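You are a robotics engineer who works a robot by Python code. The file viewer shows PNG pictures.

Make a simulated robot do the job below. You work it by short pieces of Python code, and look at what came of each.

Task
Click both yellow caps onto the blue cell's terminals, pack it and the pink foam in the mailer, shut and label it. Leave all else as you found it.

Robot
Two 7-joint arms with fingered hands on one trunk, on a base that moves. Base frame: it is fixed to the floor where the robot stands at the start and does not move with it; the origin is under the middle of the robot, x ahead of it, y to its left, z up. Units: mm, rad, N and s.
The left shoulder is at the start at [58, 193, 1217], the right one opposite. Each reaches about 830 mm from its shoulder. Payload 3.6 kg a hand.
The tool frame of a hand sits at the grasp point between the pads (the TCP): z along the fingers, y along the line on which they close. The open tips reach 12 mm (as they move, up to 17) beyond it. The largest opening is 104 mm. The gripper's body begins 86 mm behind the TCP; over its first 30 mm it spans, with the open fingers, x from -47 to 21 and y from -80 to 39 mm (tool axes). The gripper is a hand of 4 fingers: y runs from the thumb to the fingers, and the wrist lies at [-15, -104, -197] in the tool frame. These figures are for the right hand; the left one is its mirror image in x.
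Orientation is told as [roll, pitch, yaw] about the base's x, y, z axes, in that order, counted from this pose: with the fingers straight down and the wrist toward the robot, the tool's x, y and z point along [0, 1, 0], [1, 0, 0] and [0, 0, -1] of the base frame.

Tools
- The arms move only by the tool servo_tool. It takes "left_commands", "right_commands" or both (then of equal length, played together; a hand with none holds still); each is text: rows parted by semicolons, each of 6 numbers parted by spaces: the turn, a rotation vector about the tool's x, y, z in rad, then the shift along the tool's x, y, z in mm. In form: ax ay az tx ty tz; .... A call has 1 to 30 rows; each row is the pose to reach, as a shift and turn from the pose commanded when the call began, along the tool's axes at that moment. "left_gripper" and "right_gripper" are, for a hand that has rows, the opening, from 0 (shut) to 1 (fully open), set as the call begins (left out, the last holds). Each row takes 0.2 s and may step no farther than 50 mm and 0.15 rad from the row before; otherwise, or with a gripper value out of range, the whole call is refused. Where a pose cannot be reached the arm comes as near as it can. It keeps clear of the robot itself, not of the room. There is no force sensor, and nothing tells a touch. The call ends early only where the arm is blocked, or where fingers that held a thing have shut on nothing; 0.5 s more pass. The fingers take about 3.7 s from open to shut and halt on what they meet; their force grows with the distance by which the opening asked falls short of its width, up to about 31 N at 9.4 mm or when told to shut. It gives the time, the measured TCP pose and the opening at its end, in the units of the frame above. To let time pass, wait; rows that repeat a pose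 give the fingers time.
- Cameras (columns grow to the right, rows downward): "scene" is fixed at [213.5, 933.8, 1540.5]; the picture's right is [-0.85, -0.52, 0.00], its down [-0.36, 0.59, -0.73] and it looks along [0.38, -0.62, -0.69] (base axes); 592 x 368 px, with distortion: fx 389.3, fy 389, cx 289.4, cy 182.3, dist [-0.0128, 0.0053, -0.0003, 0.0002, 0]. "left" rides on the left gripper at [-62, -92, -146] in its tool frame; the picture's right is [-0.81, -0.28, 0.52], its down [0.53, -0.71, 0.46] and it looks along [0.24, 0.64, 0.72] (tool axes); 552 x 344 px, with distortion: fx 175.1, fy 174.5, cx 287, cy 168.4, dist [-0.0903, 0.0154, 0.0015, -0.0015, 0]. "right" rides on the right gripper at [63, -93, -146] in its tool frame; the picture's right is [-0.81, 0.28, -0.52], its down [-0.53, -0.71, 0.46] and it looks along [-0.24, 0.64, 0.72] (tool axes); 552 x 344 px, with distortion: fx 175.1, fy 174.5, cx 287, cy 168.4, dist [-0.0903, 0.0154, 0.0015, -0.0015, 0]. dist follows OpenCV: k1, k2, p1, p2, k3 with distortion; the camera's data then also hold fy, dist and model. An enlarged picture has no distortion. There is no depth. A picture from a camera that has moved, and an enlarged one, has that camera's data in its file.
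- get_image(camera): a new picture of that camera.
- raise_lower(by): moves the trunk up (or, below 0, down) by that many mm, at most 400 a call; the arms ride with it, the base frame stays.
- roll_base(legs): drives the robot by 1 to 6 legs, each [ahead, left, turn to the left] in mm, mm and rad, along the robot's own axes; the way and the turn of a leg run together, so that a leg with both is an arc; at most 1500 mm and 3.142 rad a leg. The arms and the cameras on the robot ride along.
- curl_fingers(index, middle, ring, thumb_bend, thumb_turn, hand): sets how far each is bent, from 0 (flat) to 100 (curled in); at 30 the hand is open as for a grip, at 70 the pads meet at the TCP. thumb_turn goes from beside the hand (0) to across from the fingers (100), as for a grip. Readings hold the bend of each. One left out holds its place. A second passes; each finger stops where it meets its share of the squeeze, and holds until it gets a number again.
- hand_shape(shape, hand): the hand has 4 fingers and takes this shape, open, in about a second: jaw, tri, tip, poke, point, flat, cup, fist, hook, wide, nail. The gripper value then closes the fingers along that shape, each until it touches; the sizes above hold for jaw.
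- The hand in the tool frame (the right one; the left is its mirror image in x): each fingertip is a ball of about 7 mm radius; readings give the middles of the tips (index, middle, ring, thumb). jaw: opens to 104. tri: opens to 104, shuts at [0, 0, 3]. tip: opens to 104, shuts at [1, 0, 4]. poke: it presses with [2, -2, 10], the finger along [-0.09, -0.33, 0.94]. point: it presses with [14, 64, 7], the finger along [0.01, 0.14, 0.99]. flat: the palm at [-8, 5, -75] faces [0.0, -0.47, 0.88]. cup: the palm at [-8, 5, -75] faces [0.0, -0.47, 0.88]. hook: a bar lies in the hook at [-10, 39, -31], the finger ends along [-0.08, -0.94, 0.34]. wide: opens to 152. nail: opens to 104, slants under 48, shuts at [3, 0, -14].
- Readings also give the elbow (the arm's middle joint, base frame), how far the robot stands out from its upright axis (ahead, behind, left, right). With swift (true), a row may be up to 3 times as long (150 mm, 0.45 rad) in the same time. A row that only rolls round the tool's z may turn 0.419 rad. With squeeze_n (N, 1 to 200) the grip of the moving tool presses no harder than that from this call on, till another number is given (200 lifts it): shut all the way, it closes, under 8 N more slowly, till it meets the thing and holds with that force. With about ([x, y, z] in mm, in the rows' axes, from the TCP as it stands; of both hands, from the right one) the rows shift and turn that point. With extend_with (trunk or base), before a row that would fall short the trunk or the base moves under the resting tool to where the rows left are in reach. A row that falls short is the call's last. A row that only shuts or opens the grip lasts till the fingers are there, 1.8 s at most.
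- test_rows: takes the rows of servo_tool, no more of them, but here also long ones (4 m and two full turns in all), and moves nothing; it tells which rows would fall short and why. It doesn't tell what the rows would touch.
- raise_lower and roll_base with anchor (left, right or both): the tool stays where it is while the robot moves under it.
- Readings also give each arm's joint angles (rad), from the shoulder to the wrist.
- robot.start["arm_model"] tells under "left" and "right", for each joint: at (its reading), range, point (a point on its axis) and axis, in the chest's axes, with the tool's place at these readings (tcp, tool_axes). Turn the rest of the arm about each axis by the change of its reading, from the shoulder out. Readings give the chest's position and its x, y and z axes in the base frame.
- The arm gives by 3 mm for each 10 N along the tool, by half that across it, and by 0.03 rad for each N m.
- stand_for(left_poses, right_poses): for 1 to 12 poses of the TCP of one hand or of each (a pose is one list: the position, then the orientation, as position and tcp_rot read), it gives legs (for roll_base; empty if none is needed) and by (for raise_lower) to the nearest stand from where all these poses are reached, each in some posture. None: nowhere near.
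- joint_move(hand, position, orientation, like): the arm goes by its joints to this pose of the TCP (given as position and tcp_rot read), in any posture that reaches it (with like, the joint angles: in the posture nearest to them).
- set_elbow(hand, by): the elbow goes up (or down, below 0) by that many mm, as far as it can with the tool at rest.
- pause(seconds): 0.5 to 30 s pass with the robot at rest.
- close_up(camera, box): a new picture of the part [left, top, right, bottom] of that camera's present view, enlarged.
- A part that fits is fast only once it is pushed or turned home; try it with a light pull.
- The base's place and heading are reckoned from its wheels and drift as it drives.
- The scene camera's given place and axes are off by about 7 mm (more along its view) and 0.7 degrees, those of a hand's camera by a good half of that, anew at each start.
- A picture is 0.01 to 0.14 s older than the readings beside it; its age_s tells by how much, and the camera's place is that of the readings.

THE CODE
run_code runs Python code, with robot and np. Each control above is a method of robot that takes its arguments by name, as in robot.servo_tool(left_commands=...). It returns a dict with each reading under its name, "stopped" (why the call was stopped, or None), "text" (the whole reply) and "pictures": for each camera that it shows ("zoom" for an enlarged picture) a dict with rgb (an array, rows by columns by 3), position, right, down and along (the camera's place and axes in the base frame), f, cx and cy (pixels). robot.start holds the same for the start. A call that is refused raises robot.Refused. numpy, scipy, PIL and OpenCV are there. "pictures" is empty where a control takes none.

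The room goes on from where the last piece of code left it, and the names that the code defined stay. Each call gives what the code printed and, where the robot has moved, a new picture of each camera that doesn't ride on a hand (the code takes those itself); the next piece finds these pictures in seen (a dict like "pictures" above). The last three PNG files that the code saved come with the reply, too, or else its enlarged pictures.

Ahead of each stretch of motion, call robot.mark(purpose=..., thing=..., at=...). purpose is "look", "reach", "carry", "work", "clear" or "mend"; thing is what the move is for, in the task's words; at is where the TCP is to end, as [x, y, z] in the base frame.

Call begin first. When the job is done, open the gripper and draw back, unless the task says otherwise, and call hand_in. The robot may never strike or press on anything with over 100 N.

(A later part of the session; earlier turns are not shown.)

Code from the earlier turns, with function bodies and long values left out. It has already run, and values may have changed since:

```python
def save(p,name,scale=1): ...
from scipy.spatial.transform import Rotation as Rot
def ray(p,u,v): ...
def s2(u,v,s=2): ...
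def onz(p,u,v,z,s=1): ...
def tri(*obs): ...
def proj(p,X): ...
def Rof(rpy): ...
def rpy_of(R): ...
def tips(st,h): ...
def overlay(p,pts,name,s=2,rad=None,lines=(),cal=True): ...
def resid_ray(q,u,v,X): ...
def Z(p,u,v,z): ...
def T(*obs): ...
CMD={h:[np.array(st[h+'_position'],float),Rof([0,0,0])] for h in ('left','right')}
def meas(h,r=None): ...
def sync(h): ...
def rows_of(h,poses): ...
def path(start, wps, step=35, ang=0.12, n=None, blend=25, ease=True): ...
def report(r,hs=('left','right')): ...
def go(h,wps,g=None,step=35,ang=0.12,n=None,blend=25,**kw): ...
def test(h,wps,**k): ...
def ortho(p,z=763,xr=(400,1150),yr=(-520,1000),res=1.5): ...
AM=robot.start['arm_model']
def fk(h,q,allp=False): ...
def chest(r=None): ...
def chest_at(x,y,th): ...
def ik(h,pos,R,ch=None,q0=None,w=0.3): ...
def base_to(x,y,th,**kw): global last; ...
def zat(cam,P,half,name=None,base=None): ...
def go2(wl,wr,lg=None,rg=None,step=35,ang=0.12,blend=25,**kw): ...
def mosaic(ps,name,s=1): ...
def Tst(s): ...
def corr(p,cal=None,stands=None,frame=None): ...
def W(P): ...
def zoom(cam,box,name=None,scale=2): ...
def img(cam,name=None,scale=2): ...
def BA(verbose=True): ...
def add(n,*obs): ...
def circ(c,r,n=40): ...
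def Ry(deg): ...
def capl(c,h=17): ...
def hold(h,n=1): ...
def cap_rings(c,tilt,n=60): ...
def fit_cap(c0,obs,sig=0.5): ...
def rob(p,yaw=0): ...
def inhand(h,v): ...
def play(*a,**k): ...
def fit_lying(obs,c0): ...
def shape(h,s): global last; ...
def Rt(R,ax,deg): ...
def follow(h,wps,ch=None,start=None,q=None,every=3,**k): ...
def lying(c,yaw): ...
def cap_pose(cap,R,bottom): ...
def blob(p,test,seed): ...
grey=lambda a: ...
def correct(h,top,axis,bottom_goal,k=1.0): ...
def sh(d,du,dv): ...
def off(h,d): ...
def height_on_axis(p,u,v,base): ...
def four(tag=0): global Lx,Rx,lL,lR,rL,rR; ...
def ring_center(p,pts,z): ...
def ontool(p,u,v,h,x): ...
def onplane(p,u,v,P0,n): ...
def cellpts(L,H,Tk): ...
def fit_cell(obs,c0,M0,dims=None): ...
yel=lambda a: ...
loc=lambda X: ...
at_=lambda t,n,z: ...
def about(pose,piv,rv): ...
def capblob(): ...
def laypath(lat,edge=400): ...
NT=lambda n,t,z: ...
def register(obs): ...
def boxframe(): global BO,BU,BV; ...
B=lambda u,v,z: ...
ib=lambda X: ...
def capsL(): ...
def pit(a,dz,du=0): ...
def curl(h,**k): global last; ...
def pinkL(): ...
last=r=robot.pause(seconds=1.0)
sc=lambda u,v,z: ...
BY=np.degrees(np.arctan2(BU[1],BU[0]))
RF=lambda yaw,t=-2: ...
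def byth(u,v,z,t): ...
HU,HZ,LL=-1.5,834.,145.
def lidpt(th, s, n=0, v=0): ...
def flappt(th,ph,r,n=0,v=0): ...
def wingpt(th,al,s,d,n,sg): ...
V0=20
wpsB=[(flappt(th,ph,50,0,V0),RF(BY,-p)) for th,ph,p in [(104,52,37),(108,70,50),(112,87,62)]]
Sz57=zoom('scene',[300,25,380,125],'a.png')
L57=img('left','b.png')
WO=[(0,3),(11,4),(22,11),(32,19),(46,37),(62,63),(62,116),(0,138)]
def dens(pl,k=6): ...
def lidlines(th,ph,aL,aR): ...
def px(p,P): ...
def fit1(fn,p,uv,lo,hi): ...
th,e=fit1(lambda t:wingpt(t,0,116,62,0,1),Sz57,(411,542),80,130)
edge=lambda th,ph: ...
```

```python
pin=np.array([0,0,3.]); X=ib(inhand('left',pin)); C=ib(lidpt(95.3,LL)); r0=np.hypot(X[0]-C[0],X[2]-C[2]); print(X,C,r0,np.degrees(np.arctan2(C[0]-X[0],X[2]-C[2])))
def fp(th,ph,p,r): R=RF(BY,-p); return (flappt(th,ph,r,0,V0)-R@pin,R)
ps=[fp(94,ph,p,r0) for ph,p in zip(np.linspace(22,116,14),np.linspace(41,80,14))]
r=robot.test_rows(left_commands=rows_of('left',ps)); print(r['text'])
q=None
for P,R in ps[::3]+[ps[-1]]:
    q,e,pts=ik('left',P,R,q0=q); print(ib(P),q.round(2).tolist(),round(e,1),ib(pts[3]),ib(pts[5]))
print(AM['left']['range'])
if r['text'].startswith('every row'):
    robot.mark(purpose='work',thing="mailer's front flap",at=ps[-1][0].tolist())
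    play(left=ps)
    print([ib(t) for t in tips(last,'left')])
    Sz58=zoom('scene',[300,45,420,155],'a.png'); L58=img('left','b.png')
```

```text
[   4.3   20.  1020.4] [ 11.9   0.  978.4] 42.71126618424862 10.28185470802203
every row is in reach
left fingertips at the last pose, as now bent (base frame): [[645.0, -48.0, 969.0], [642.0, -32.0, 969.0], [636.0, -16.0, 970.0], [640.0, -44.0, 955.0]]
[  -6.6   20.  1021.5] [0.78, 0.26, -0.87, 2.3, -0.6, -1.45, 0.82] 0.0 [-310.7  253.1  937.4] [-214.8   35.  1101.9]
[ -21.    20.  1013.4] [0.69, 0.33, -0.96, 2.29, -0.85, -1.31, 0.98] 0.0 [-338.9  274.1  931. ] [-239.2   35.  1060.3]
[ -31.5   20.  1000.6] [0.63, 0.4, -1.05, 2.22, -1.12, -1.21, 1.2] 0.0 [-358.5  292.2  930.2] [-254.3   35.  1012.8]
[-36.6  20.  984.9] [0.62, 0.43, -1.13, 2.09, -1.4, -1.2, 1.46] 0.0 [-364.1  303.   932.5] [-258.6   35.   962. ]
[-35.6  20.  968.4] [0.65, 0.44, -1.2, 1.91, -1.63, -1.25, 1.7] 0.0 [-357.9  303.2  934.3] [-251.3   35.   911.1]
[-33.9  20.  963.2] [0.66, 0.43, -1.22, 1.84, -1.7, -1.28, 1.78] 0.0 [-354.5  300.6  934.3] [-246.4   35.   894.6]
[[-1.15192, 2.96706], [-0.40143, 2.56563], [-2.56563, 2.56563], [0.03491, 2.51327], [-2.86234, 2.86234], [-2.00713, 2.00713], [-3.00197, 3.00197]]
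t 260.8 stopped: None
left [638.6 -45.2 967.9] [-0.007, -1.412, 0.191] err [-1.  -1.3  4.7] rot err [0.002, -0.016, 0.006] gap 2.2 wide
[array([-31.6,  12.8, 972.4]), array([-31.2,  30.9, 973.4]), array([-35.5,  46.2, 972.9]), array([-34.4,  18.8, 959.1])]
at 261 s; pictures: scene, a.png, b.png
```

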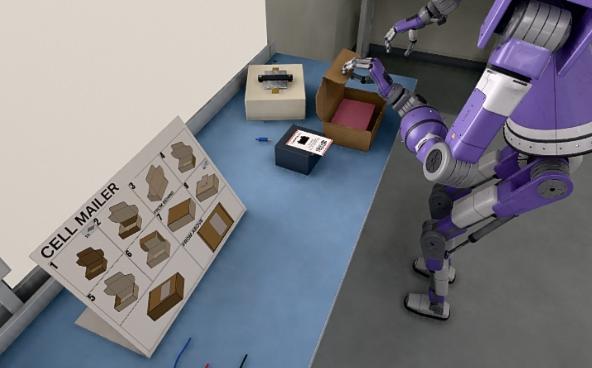

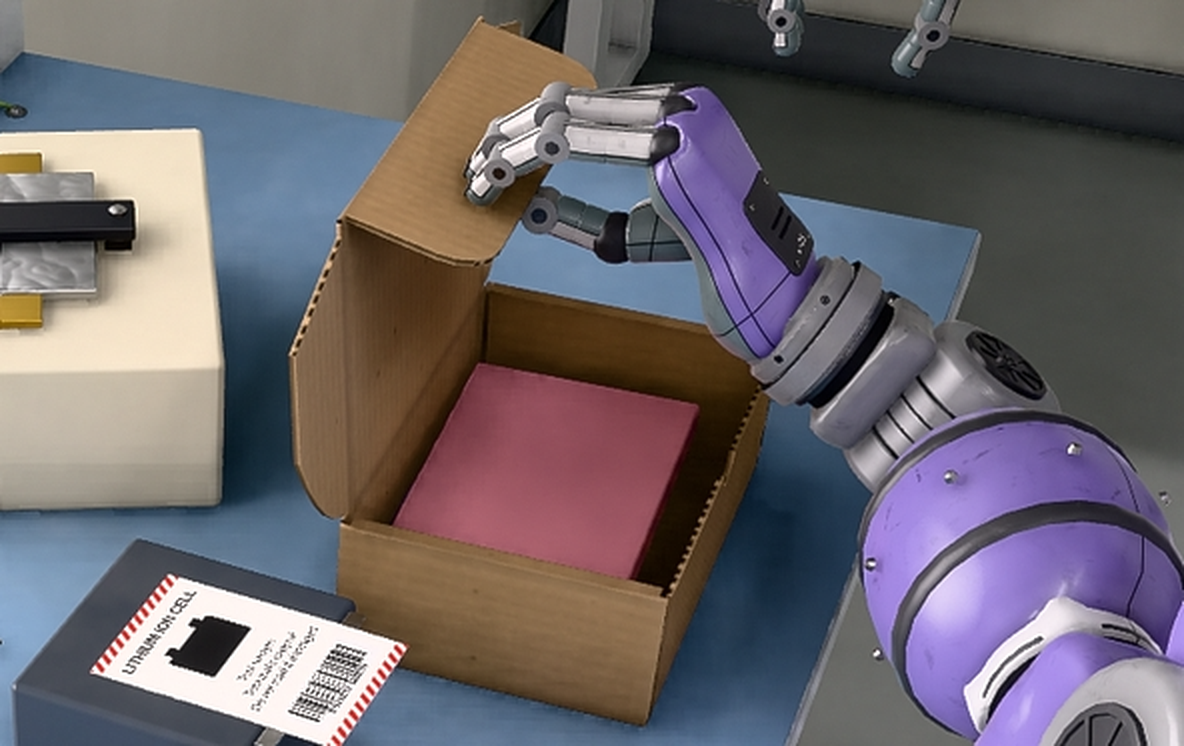

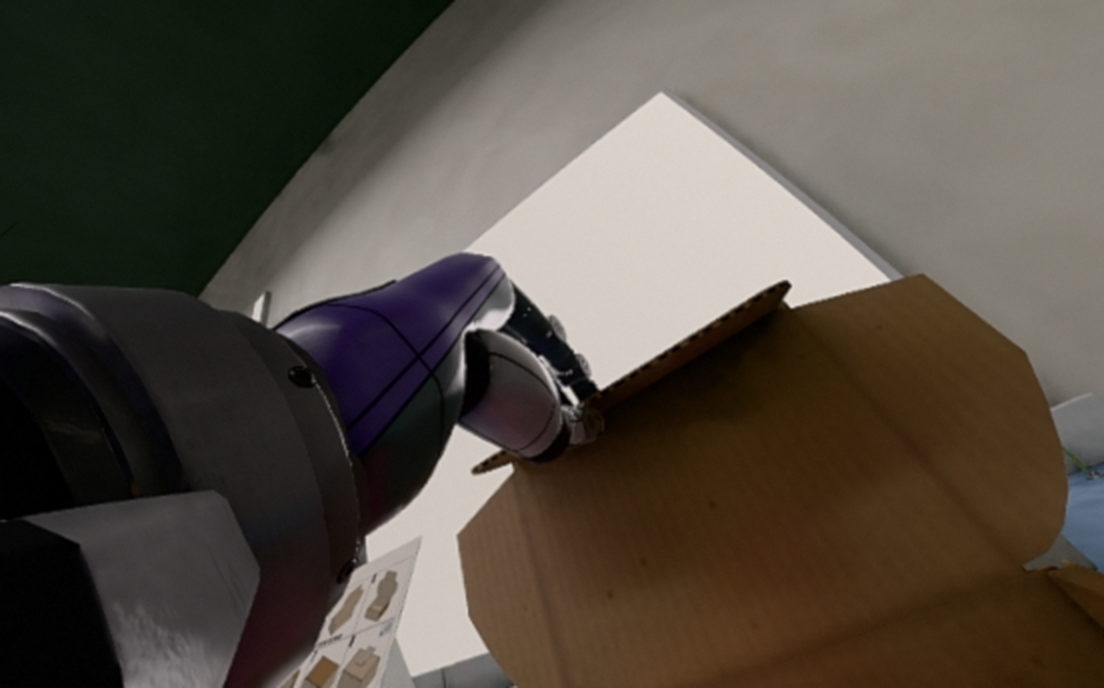

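```python
th,e=fit1(lambda t:wingpt(t,0,116,62,0,1),Sz58,(292,355),80,130); print(th,e)
print(fit1(lambda f:edge(th,f),Sz58,(510,237),60,150),fit1(lambda f:edge(th,f),L58,(690,340),60,150))
play(left=hold('left',1),lg=0.3)
print([ib(t) for t in tips(last,'left')])
Sz59=zoom('scene',[300,45,420,155],'a.png'); L59=img('left','b.png')
```

```text
95.8 0.5
(113.0, 0.1) (109.6, 0.6)
t 262.5 stopped: None
left [639.2 -44.1 964.6] [-0.03, -1.397, 0.212] err [-0.4 -0.2  1.4] rot err [-0.005, -0.002, 0.005] gap 48.0 wide
[array([-23.3,  14.3, 993.9]), array([-25.2,  31.2, 994.3]), array([-28.3,  46.4, 998.5]), array([-36.8,  19.3, 933.7])]
at 263 s; pictures: scene, a.png, b.png
```

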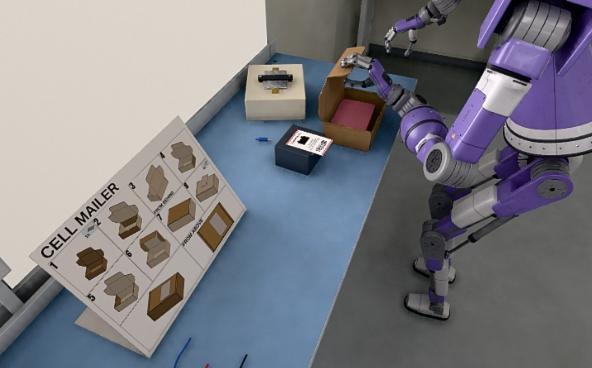

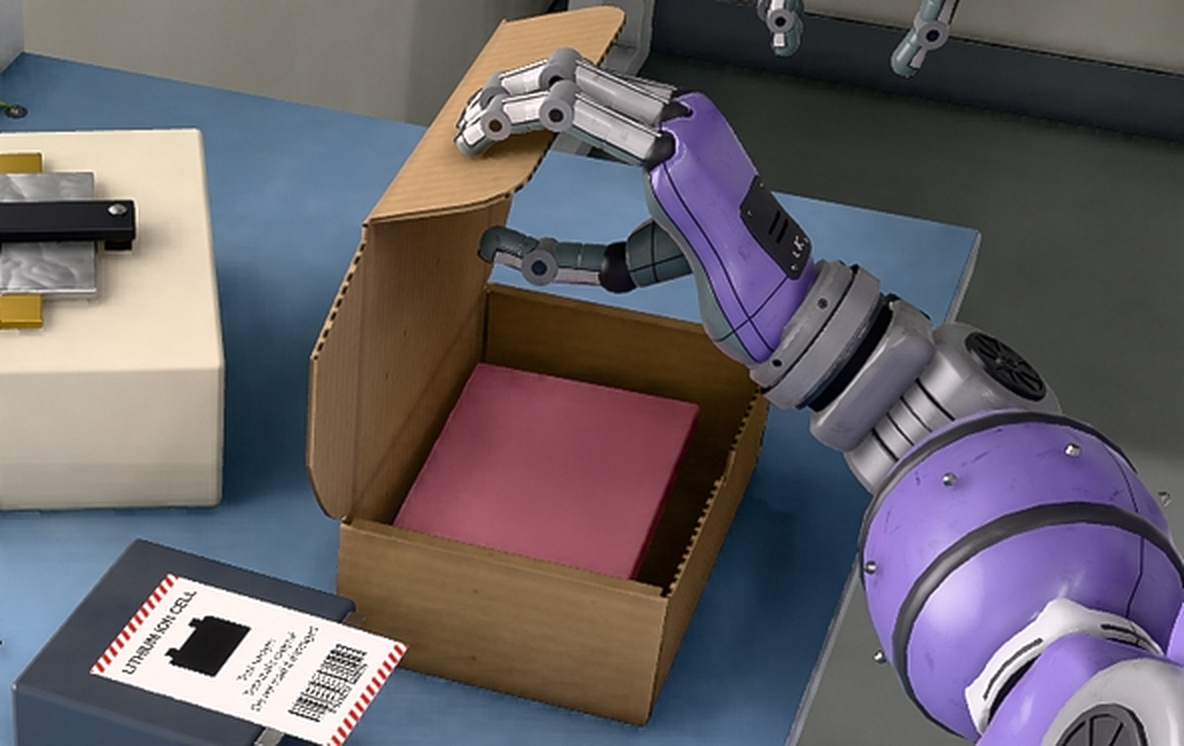

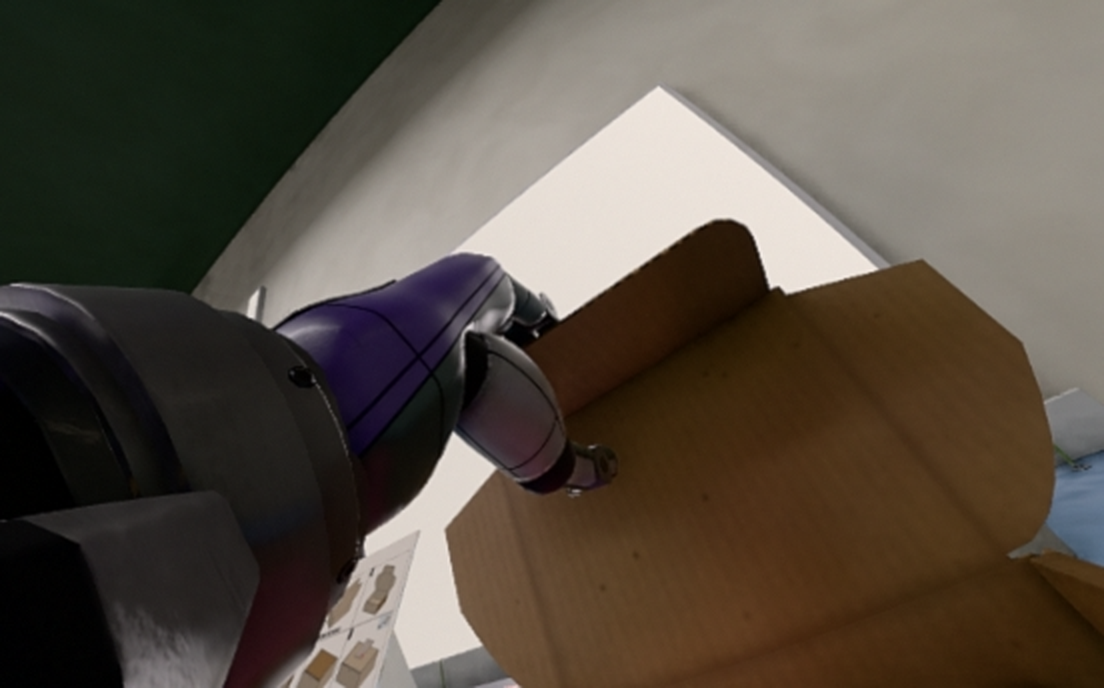

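```python
th,e=fit1(lambda t:wingpt(t,0,116,62,0,1),Sz59,(313,360),80,130); print(th,e)
f1=fit1(lambda f:edge(th,f),Sz59,(540,158),40,150); print(f1,fit1(lambda f:edge(th,f),L59,(630,273),40,150))
for t in tips(last,'left'):
    C=lidpt(th,LL); a=np.radians(th-f1[0]); d=ib(t)-ib(C); print('r',round(-d[0]*np.cos(a)+d[2]*np.sin(a),1),'n',round(d[0]*np.sin(a)+d[2]*np.cos(a),1))
zoom('scene',[325,45,385,85],'a.png'); zoom('left',[240,130,320,180],'b.png');
```

```text
91.2 1.5
(71.8, 0.3) (72.6, 0.8)
r 28.4 n 5.8
r 30.3 n 5.6
r 34.6 n 8.5
r 21.2 n -55.5
at 263 s; pictures: a.png, b.png
```

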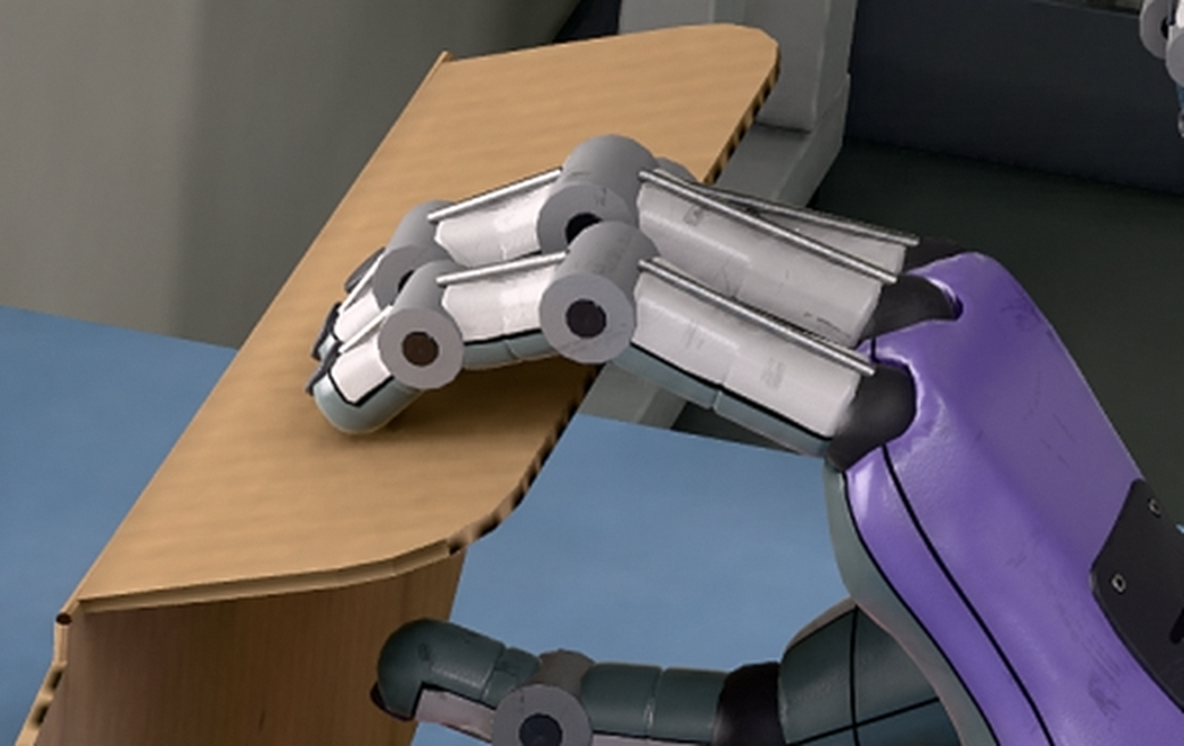

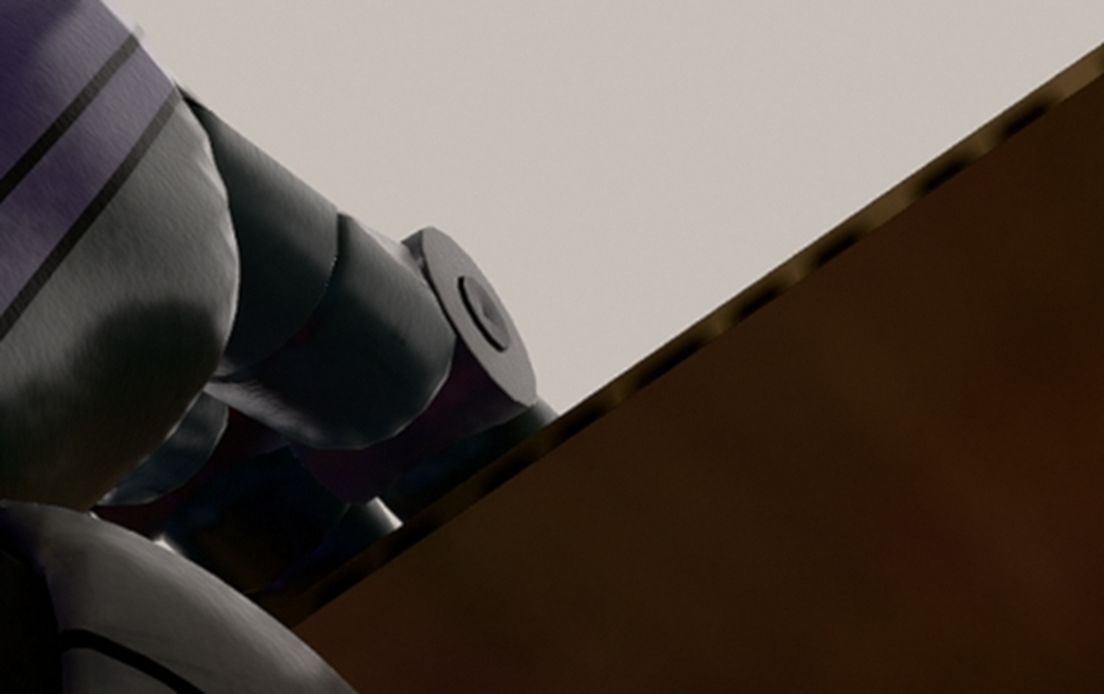

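```python
UP=np.array([0,0,1.])
def RW(sg,psi,gam):
    z=-sg*BV; y=BU; R0_=np.stack([np.cross(y,z),y,z],1)
    return Rot.from_rotvec(BV*np.radians(gam)).as_matrix()@Rt(R0_,'x',-psi)
IT={'right':np.array([6,74,-6.]),'left':np.array([-6,74,-6.])}
SG={'left':1,'right':-1}
def wp(h,th,al,s,d,n,psi,gam):
    R=RW(SG[h],psi,gam); return (wingpt(th,al,s,d,n,SG[h])-R@IT[h],R)
for gam in (30,45):
  for h in ('right','left'):
    pre=[wp(h,92,0,106,95,24,-20,gam),wp(h,92,0,106,50,18,-20,gam)]
    fold=[wp(h,91,a,106,50-6*a/95,8.5,-20+48*a/95,gam) for a in (0,24,48,72,95)]
    low=[wp(h,t,95,106,44,8.5,28,gam) for t in (75,60,45,33)]
    print(h,gam); test(h,pre+fold+low)
    q=None
    for P,R in path(CMD[h],pre[:1]): q,e,pts=ik(h,P,R,q0=q)
    for P,R in pre+fold+low:
        q,e,pts=ik(h,P,R,q0=q); print('  ',ib(P),q.round(2).tolist(),round(e,1),'el',ib(pts[3]),'wr',ib(pts[5]))
```

```text
right 30
every row is in reach
right fingertips at the last pose, as now bent (base frame): [[550.0, -160.0, 870.0], [542.0, -161.0, 856.0], [533.0, -167.0, 842.0], [492.0, -140.0, 894.0]]
   [ -38.8 -217.2  969.7] [-1.03, 2.35, 0.25, 1.32, 0.89, 1.34, 2.56] 0.0 el [-223.9 -411.4 1217.5] wr [ -72.9 -438.2  972. ]
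   [ -44.8 -172.2  969.9] [-1.0, 2.37, 0.28, 1.46, 0.93, 1.22, 2.49] 0.0 el [-218.2 -405.4 1225.7] wr [ -78.9 -393.2  972.3]
   [ -56.1 -172.2  970.4] [-0.98, 2.35, 0.26, 1.51, 0.93, 1.2, 2.46] 0.0 el [-223.6 -410.8 1229.1] wr [ -90.2 -393.2  972.8]
   [ -78.8 -154.4  972.1] [-0.82, 2.2, 0.21, 1.86, 1.08, 0.87, 2.21] 0.0 el [-262.1 -441.3 1253.9] wr [-152.5 -364.1  997.3]
   [ -95.4 -128.8  972. ] [-0.74, 2.12, 0.19, 2.15, 1.54, 0.64, 1.7] 0.0 el [-286.5 -456.7 1259.1] wr [-205.7 -317.7 1018.4]
   [-103.3  -98.   970.1] [-0.75, 2.33, 0.15, 2.38, 2.18, 0.92, 1.19] 0.0 el [-238.5 -417.5 1276.4] wr [-245.7 -257.8 1035.1]
   [-101.4  -67.1  966.8] [-0.87, 2.53, 0.31, 2.5, 2.62, 1.27, 0.97] 0.0 el [-190.  -364.8 1264.8] wr [-268.9 -192.2 1046.3]
   [-129.1  -67.1  950.9] [-0.99, 2.53, 0.3, 2.51, 2.54, 1.37, 0.93] 2.6 el [-186.6 -365.6 1233.1] wr [-295.2 -193.3 1027.4]
   [-150.2  -67.1  929.6] [-1.11, 2.55, 0.3, 2.51, 2.49, 1.46, 0.9] 0.0 el [-183.9 -361.6 1201.8] wr [-317.8 -192.2 1009. ]
   [-165.1  -67.1  903.5] [-1.15, 2.57, 0.26, 2.47, 2.44, 1.45, 0.93] 10.6 el [-182.4 -358.  1190.6] wr [-323.5 -200.   993.3]
   [-171.8  -67.1  880.4] [-1.15, 2.57, 0.23, 2.43, 2.42, 1.39, 0.96] 23.8 el [-182.9 -358.6 1190.4] wr [-319.  -208.3  983.9]
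left 30
left hand would fall short: row 24, 28 (row 24: the arm can't take that pose from this posture; short by 5.0 mm and 0.035 rad; another posture of the arm reaches the last pose; with extend_with the robot looks for a place from which the rows are in reach)
left fingertips at the last pose, as now bent (base frame): [[519.0, -8.0, 871.0], [512.0, -9.0, 856.0], [502.0, -6.0, 842.0], [476.0, -43.0, 892.0]]
   [-38.8 217.2 969.7] [1.51, 1.16, -1.75, 1.36, 0.12, 1.07, 3.0] 0.0 el [-303.7  468.  1144.1] wr [-72.8 438.3 972. ]
   [-44.8 172.2 969.9] [1.51, 1.15, -1.74, 1.5, 0.14, 0.92, 2.98] 0.0 el [-301.3  466.4 1142.4] wr [-78.8 393.3 972.2]
   [-56.1 172.2 970.4] [1.5, 1.18, -1.75, 1.55, 0.14, 0.91, 2.96] 0.0 el [-309.4  471.  1145. ] wr [-90.2 393.3 972.7]
   [-78.8 154.4 972.1] [1.45, 1.34, -1.72, 1.89, 0.22, 0.52, 2.84] 0.0 el [-352.4  491.4 1163.5] wr [-152.4  364.2  997.2]
   [-95.4 128.8 972. ] [0.87, 1.4, -1.13, 2.18, 0.57, 0.1, 2.41] 0.0 el [-389.   497.6 1152.1] wr [-205.7  317.8 1018.3]
   [-103.3   98.   970.1] [0.37, 1.23, -0.62, 2.4, 0.07, -0.38, 2.76] 0.0 el [-416.3  483.6 1096.6] wr [-245.7  257.9 1035. ]
   [-101.4   67.1  966.8] [0.45, 1.0, -0.74, 2.51, -0.07, -0.86, 2.71] 0.5 el [-407.2  446.3 1032.3] wr [-268.6  192.5 1045.7]
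   [-129.1   67.1  950.9] [0.51, 1.09, -0.96, 2.51, -0.34, -0.83, 2.96] 5.5 el [-403.   460.9 1054.8] wr [-293.7  194.6 1023.8]
   [-150.2   67.1  929.6] [0.4, 1.09, -0.98, 2.51, -0.47, -0.83, 3.0] 0.8 el [-420.2  459.9 1050.4] wr [-317.5  192.6 1008. ]
   [-165.1   67.1  903.5] [0.24, 1.04, -0.91, 2.46, -0.58, -0.76, 3.0] 0.0 el [-447.4  452.3 1038. ] wr [-332.7  192.3  982.9]
   [-171.8   67.1  880.4] [0.14, 0.98, -0.84, 2.39, -0.64, -0.69, 3.0] 0.0 el [-467.6  443.  1027.2] wr [-339.4  192.3  959.8]
right 45
right hand would fall short: row 27, 28, 29 (row 27: joint 2, 4 at its end (1 is at the shoulder); short by 27.0 mm and 0.017 rad; another posture of the arm reaches the last pose; with extend_with the robot looks for a place from which the rows are in reach)
right fingertips at the last pose, as now bent (base frame): [[555.0, -159.0, 877.0], [544.0, -161.0, 865.0], [531.0, -167.0, 854.0], [505.0, -137.0, 914.0]]
   [ -28.7 -217.2  985.5] [-0.94, 2.43, 0.11, 1.33, 0.93, 1.37, 2.83] 0.0 el [-210.7 -395.9 1240.7] wr [ -61.  -438.2  996.6]
   [ -34.7 -172.2  985.7] [-0.9, 2.46, 0.14, 1.48, 0.97, 1.25, 2.76] 0.0 el [-204.7 -387.4 1251.3] wr [ -67.  -393.2  996.8]
   [ -46.  -172.2  986.2] [-0.88, 2.44, 0.13, 1.53, 0.97, 1.23, 2.73] 0.0 el [-209.4 -392.3 1255.3] wr [ -78.3 -393.2  997.3]
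   [ -68.3 -154.4  988.4] [-0.66, 2.38, 0.03, 1.87, 1.11, 0.91, 2.52] 0.0 el [-236.4 -408.5 1298.5] wr [-132.9 -364.1 1031.8]
   [ -85.  -128.8  988.1] [-0.53, 2.37, -0.01, 2.17, 1.53, 0.66, 2.12] 0.0 el [-251.7 -410.6 1326. ] wr [-179.6 -317.7 1061.5]
   [-93.5 -98.  985.5] [-0.5, 2.57, 0.01, 2.39, 2.21, 0.76, 1.62] 0.0 el [-223.7 -363.3 1354.4] wr [-214.3 -257.8 1085. ]
   [-92.7 -67.1 980.7] [-0.59, 2.57, 0.28, 2.51, 2.86, 0.88, 1.12] 2.0 el [-209.6 -357.  1337.5] wr [-233.8 -194.5 1099.2]
   [-120.4  -67.1  964.8] [-0.68, 2.57, 0.25, 2.51, 2.76, 0.94, 1.14] 12.9 el [-199.4 -357.8 1313.7] wr [-248.7 -199.3 1076.6]
   [-141.6  -67.1  943.5] [-0.82, 2.57, 0.24, 2.51, 2.67, 1.05, 1.12] 15.2 el [-188.8 -358.2 1279.6] wr [-270.1 -200.7 1050.7]
   [-156.4  -67.1  917.4] [-0.96, 2.57, 0.26, 2.51, 2.66, 1.17, 1.06] 7.8 el [-182.3 -357.8 1243. ] wr [-292.6 -196.2 1029.6]
   [-163.1  -67.1  894.3] [-1.05, 2.57, 0.29, 2.5, 2.66, 1.23, 1.02] 0.0 el [-180.6 -357.2 1217.5] wr [-304.4 -192.2 1014.4]
left 45
left hand would fall short: row 27, 28, 29, 30 (row 27: joint 4 at its end (1 is at the shoulder); short by 8.0 mm and 0.052 rad; another posture of the arm reaches the last pose; with extend_with the robot looks for a place from which the rows are in reach)
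left fingertips at the last pose, as now bent (base frame): [[525.0, -7.0, 879.0], [514.0, -8.0, 866.0], [500.0, -7.0, 855.0], [489.0, -41.0, 912.0]]
   [-28.7 217.2 985.5] [2.07, 1.01, -2.57, 1.37, 0.53, 1.15, 3.0] 5.3 el [-255.2  448.4 1207.9] wr [-63.1 437.4 991.6]
   [-34.7 172.2 985.7] [2.1, 1.0, -2.55, 1.52, 0.55, 1.01, 2.99] 0.0 el [-250.5  445.1 1214.5] wr [-66.9 393.3 996.7]
   [-46.  172.2 986.2] [2.12, 1.03, -2.57, 1.57, 0.53, 0.99, 2.98] 0.0 el [-258.6  451.  1216.2] wr [-78.3 393.3 997.2]
   [-68.3 154.4 988.4] [2.25, 1.23, -2.57, 1.9, 0.42, 0.55, 3.0] 0.9 el [-312.2  481.4 1225.6] wr [-133.2  364.  1030.7]
   [-85.  128.8 988.1] [2.31, 1.34, -2.53, 2.19, 0.43, 0.1, 2.97] 0.0 el [-344.   493.6 1222.3] wr [-179.5  317.8 1061.4]
   [-93.5  98.  985.5] [1.74, 1.37, -1.88, 2.42, 0.37, -0.42, 3.0] 0.0 el [-348.6  493.5 1186.3] wr [-214.3  257.9 1085. ]
   [-92.7  67.1 980.7] [1.33, 1.17, -1.42, 2.51, 0.34, -0.93, 3.0] 4.9 el [-314.7  469.2 1130.3] wr [-228.5  194.7 1098.5]
   [-120.4   67.1  964.8] [1.17, 1.2, -1.37, 2.51, 0.23, -0.86, 3.0] 17.1 el [-334.4  473.3 1117.9] wr [-244.8  201.6 1073.4]
   [-141.6   67.1  943.5] [0.91, 1.19, -1.25, 2.51, 0.07, -0.83, 3.0] 18.9 el [-358.8  472.9 1096.3] wr [-267.5  202.7 1046.9]
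   [-156.4   67.1  917.4] [0.71, 1.15, -1.17, 2.51, -0.07, -0.86, 3.0] 11.0 el [-380.   468.7 1076. ] wr [-290.8  197.8 1026. ]
   [-163.1   67.1  894.3] [0.63, 1.13, -1.16, 2.51, -0.14, -0.9, 3.0] 0.0 el [-389.8  464.4 1064.5] wr [-304.4  192.3 1014.4]
at 263 s; pictures: scene
```

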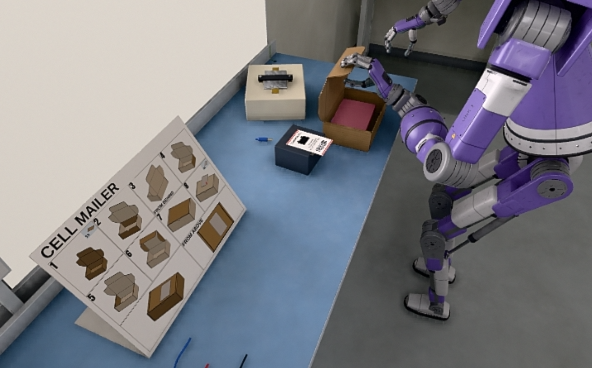

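```python
def RW(sg,psi,gam,lam=0):
    z=-sg*BV; y=BU; R0_=np.stack([np.cross(y,z),y,z],1)
    return Rot.from_rotvec(BU*np.radians(lam*sg)).as_matrix()@Rot.from_rotvec(BV*np.radians(gam)).as_matrix()@Rt(R0_,'x',-psi)
print(RW(1,0,0,30)[:,2]*10,RW(-1,0,0,30)[:,2]*10)
IT={'right':np.array([6,84,-11.]),'left':np.array([-6,84,-11.])}
def wp(h,th,al,s,d,n,psi,gam,lam):
    R=RW(SG[h],psi,gam,lam); return (wingpt(th,al,s,d,n,SG[h])-R@IT[h],R)
def seq(h,gam,lam,p0=-30,p1=8):
    pre=[wp(h,92,0,106,95,24,p0,gam,lam),wp(h,92,0,106,50,18,p0,gam,lam)]
    fold=[wp(h,91,a,106,50-6*a/95,8.5,p0+(p1-p0)*a/95,gam,lam) for a in (0,24,48,72,95)]
    low=[wp(h,t,95,106,44,8.5,p1,gam,lam) for t in (75,60,45,33)]
    return pre+fold+low
for h in ('right','left'):
  rg=np.array(AM[h]['range'])
  for gam in (-15,0,15):
    for lam in (0,20,40):
        w=seq(h,gam,lam); q=None; mm=[];es=[]
        for P,R in path(CMD[h],w[:1]): q,e,pts=ik(h,P,R,q0=q)
        qs=[]
        for P,R in w:
            q,e,pts=ik(h,P,R,q0=q); mm.append(np.minimum(q-rg[:,0],rg[:,1]-q)); es.append(e); qs.append(q)
        ps=path(CMD[h],w); ps=[ps[int(round(i))] for i in np.linspace(0,len(ps)-1,min(30,len(ps)))]
        t=robot.test_rows(**{h+'_commands':rows_of(h,ps)})['text'][:60].split('\n')[0]
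        print(h,gam,lam,np.min(mm,0).round(2).tolist(),round(max(es),1),'q6',[round(float(x[5]),1) for x in qs[::2]],t)
```

```text
[ 1.5 -8.5 -5. ] [-1.5  8.5 -5. ]
right -15 0 [0.0, 0.0, 2.43, 0.45, 1.14, 0.33, 1.29] 101.5 q6 [1.7, 1.6, 1.6, 1.6, 1.5, 1.4] every row is in reach
right -15 20 [0.0, 0.0, 2.05, 0.42, 1.08, 0.52, 1.07] 63.4 q6 [1.3, 1.1, 0.8, 1.3, 1.5, 1.3] every row is in reach
right -15 40 [0.0, 0.0, 2.03, 0.27, 0.91, 0.65, 1.02] 28.0 q6 [1.0, 0.8, 0.3, 0.7, 1.1, 1.3] every row is in reach
right 0 0 [0.0, 0.0, 2.39, 0.37, 1.05, 0.31, 1.02] 70.9 q6 [1.7, 1.6, 1.4, 1.5, 1.5, 1.4] every row is in reach
right 0 20 [0.0, 0.0, 2.07, 0.27, 0.92, 0.56, 0.85] 39.2 q6 [1.3, 1.1, 0.6, 0.9, 1.4, 1.3] every row is in reach
right 0 40 [0.0, 0.02, 1.72, 0.07, 2.05, 1.05, 0.0] 38.4 q6 [1.0, 0.8, 0.1, -0.7, -0.9, -0.9] every row is in reach
right 15 0 [0.0, 0.0, 2.4, 0.27, 1.0, 0.29, 0.74] 37.6 q6 [1.7, 1.6, 1.2, 1.2, 1.5, 1.4] every row is in reach
right 15 20 [0.0, 0.0, 2.33, 0.09, 0.63, 0.7, 0.62] 13.4 q6 [1.3, 1.1, 0.5, 0.9, 1.1, 1.3] every row is in reach
right 15 40 [0.0, 0.0, 1.76, 0.0, 2.14, 1.01, 0.0] 29.1 q6 [0.9, 0.8, -0.1, -0.9, -1.0, -1.0] right hand would fall short: row 19, 20, 21, 22 (row 19: joi
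left -15 0 [1.05, 0.64, 2.22, 0.66, 2.07, 0.33, 0.35] 0.0 q6 [1.7, 1.5, 1.1, 0.7, 0.8, 1.0] every row is in reach
left -15 20 [0.99, 0.99, 1.82, 0.46, 2.13, 0.68, 0.27] 0.0 q6 [1.3, 1.2, 0.6, 0.3, 0.4, 0.5] every row is in reach
left -15 40 [1.41, 1.15, 1.27, 0.26, 0.48, 0.93, 2.53] 0.0 q6 [-1.1, -0.9, -0.3, 0.2, 0.3, 0.4] every row is in reach
left 0 0 [0.94, 0.8, 2.14, 0.44, 2.06, 0.43, 0.09] 0.0 q6 [1.6, 1.4, 0.9, 0.3, 0.5, 0.7] every row is in reach
left 0 20 [0.97, 1.19, 1.23, 0.25, 2.45, 0.85, 0.17] 0.0 q6 [1.2, 1.0, 0.4, -0.1, 0.0, 0.1] every row is in reach
left 0 40 [0.94, 1.14, 1.41, 0.07, 0.68, 0.91, 1.59] 0.0 q6 [-1.1, -1.0, -0.3, -0.6, -0.4, -0.3] every row is in reach
left 15 0 [0.98, 1.22, 1.64, 0.25, 2.51, 0.58, 0.0] 0.0 q6 [1.4, 1.2, 0.6, -0.0, 0.1, 0.2] every row is in reach
left 15 20 [0.75, 1.2, 0.0, 0.08, 0.5, 0.93, 0.33] 0.0 q6 [1.1, 0.9, 0.3, 0.7, 0.8, 0.9] every row is in reach
left 15 40 [1.8, 1.19, 1.11, 0.0, 0.81, 0.85, 0.49] 12.2 q6 [-1.2, -1.1, -0.6, -0.9, -0.8, -0.8] left hand would fall short: row 26, 27, 28 (row 26: joint 4
at 263 s; pictures: scene
```

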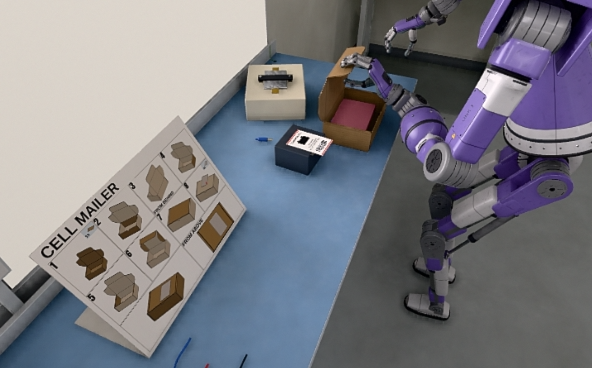

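```python
robot.mark(purpose='reach',thing="mailer's right lid wing",at=wp('right',91,0,106,50,16,-30,0,20)[0].tolist())
curl('right',index=16,middle=5,ring=0,thumb_bend=10,thumb_turn=10)
IT['right']=np.array(last['right_fingertips'][0]); print(IT)
go('right',[wp('right',91,0,106,100,26,-26,0,20)])
print(last['right_fingertips'],last['right_bend'],last['right_joint angles'],ib(np.array(last['right_elbow'])))
print([ib(t) for t in tips(last,'right')])
R60=img('right','a.png'); zoom('scene',[300,0,460,130],'b.png'); L60=img('left','c.png')
```

```text
None [[7.7, 77.7, -6.5], [-11.0, 90.4, -8.2], [-32.8, 91.3, -18.0], [60.6, -72.3, -20.5]] [17.0, 11.0, 6.0, 10.0, 58.0] 144.0
{'right': array([ 7.7, 77.7, -6.5]), 'left': array([ -6.,  84., -11.])}
t 267.0 stopped: None
right [ 671.6 -293.7  941.2] [1.255, 0.147, 0.609] err [-0.2  0.1 -0.7] rot err [0.002, -0.003, 0.002] gap 157.7 fingers
[[8.3, 77.9, -7.1], [-11.0, 99.3, -13.5], [-32.0, 96.5, -23.8], [105.3, -49.1, -73.6]] [16.0, 5.0, 0.0, 13.0, 9.0] [-0.944, 2.374, 0.192, 1.293, 0.761, 1.243, 2.08] [-218.9 -405.1 1239.3]
[array([  26.5, -202.5,  939.8]), array([  48.6, -205.6,  920.5]), array([  50.7, -222.6,  904.3]), array([ -58.8, -278.2, 1070. ])]
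at 267 s; pictures: scene, a.png, b.png, c.png
```

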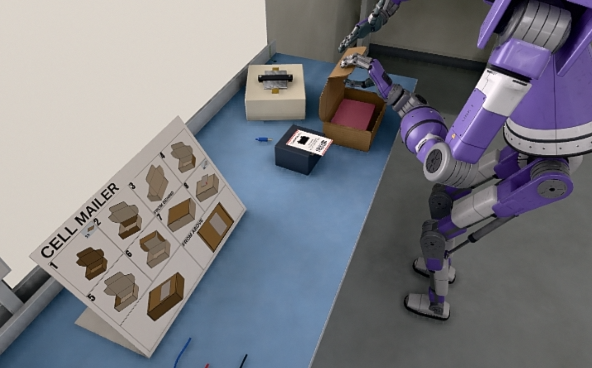

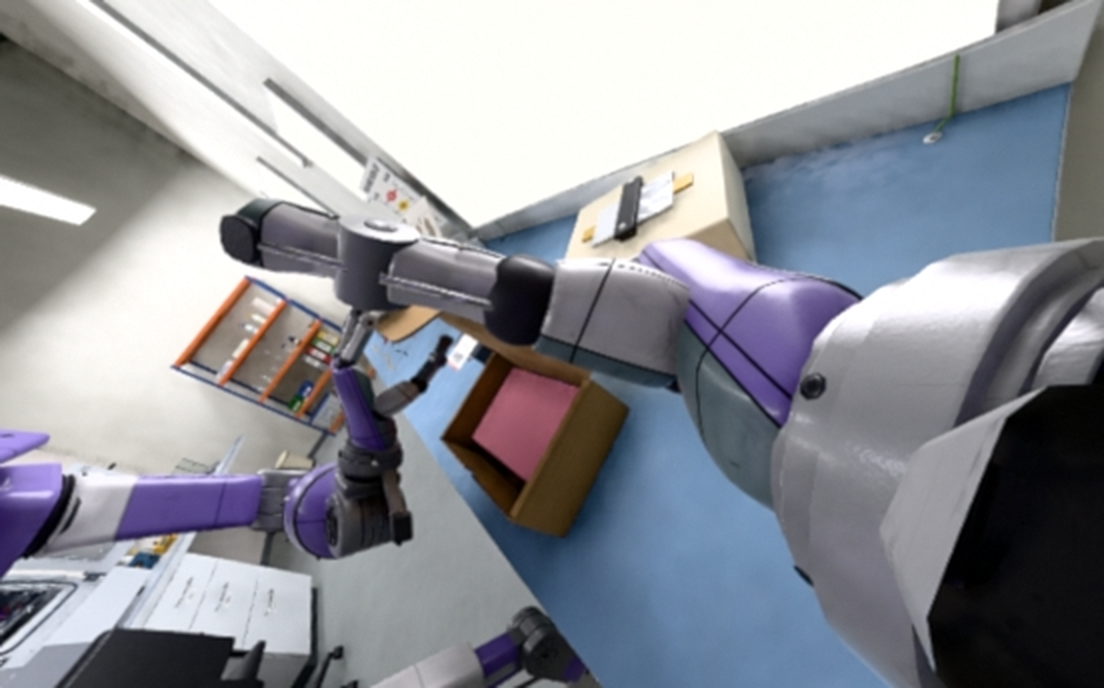

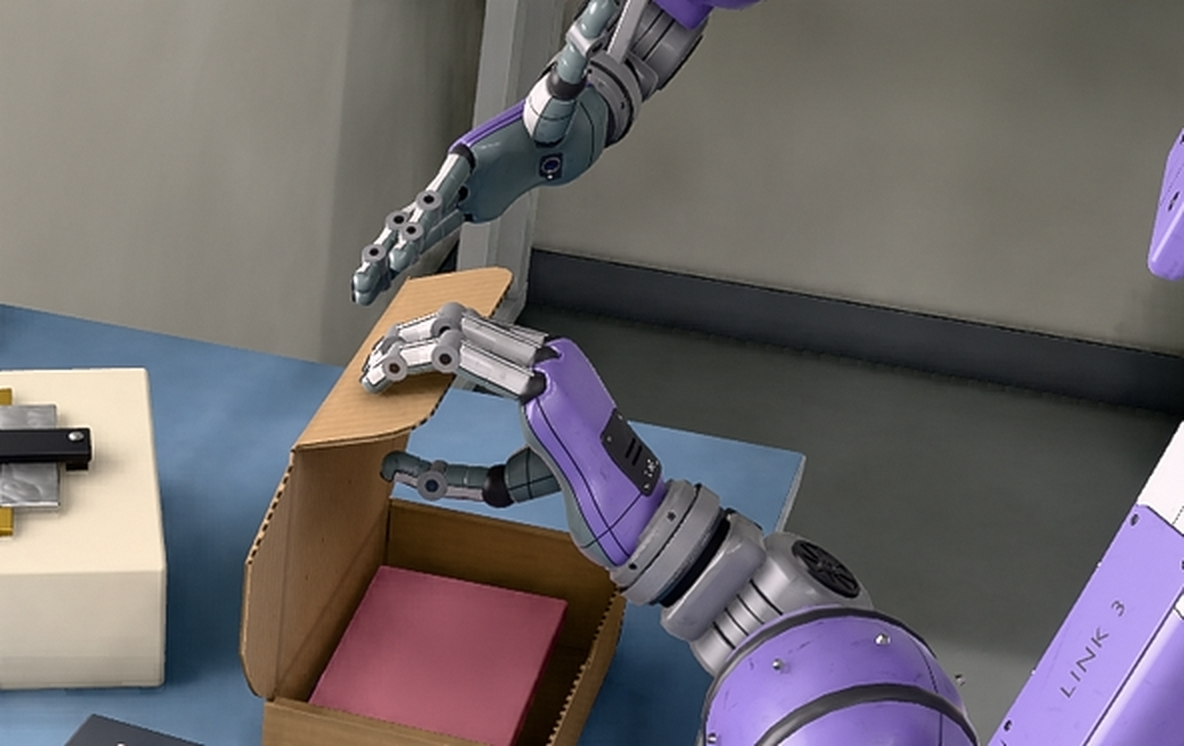

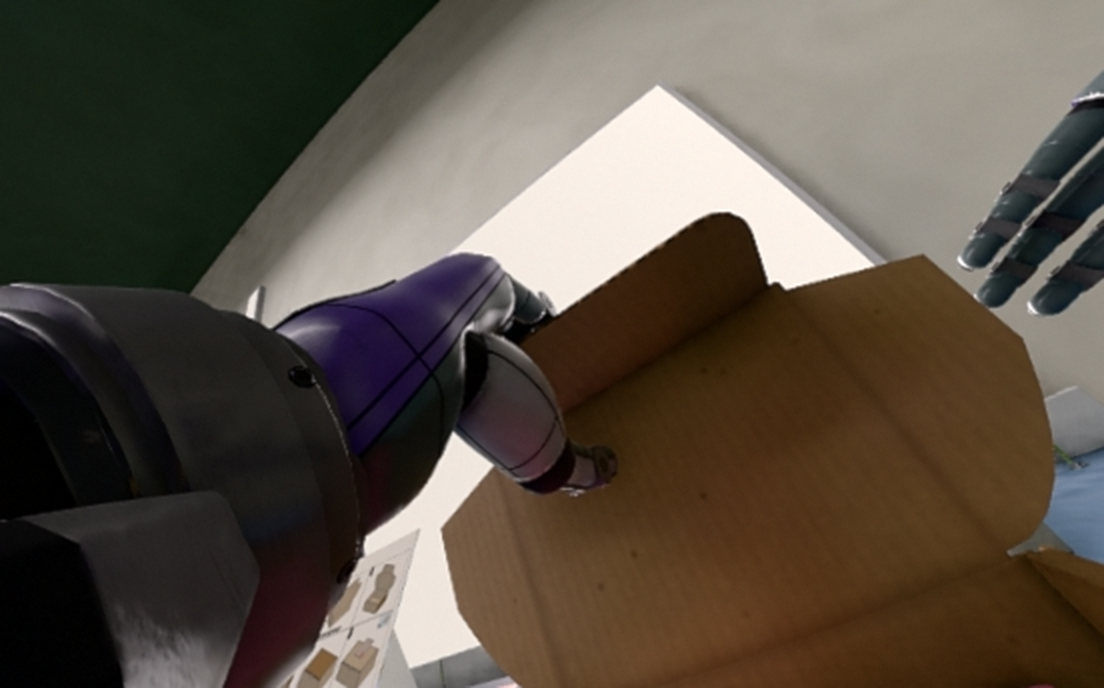

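```python
IT['right']=np.array(last['right_fingertips'][0]); IT['left']=IT['right']*[-1,1,1]
print(fit1(lambda t:wingpt(t,0,116,62,0,-1),L59,(922,260),80,130),fit1(lambda t:wingpt(t,0,116,62,0,-1),L60,(922,255),80,130))
def foldps(h,th,a1=95,n=11): return [wp(h,th,a,106,50-5*a/95,8.5,-32+40*a/95,0,20) for a in np.linspace(0,a1,n)]
f=foldps('right',90)
ps=path(CMD['right'],[wp('right',90,0,106,52,19,-32,0,20)],step=20)+f
robot.mark(purpose='work',thing="mailer's right lid wing",at=ps[-1][0].tolist())
play(right=ps)
print(last['right_fingertips'],last['right_bend'],last['right_joint angles'],ib(np.array(last['right_elbow'])))
print([ib(t) for t in tips(last,'right')])
R61=img('right','a.png'); Sz61=zoom('scene',[300,25,440,155],'b.png'); L61=img('left','c.png')
```

```text
(90.2, 2.7) (88.6, 1.9)
t 270.5 stopped: None
right [ 573.1 -174.6  928.2] [1.229, -0.048, 0.031] err [ 1.4 -3.6  2.1] rot err [0.004, -0.0, -0.015] gap 156.3 fingers
[[12.1, 77.9, -7.7], [-11.0, 99.3, -13.5], [-32.0, 96.5, -23.8], [105.3, -49.1, -73.6]] [16.0, 5.0, 0.0, 11.0, 10.0] [-1.157, 2.079, 0.487, 2.229, 1.855, 0.846, 0.588] [-284.8 -459.2 1191.9]
[array([ -46.6, -111.3,  945.9]), array([ -26.5, -127.7,  927.1]), array([ -30.9, -143.9,  910.7]), array([-181.8, -122.6, 1049.6])]
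at 271 s; pictures: scene, a.png, b.png, c.png
```

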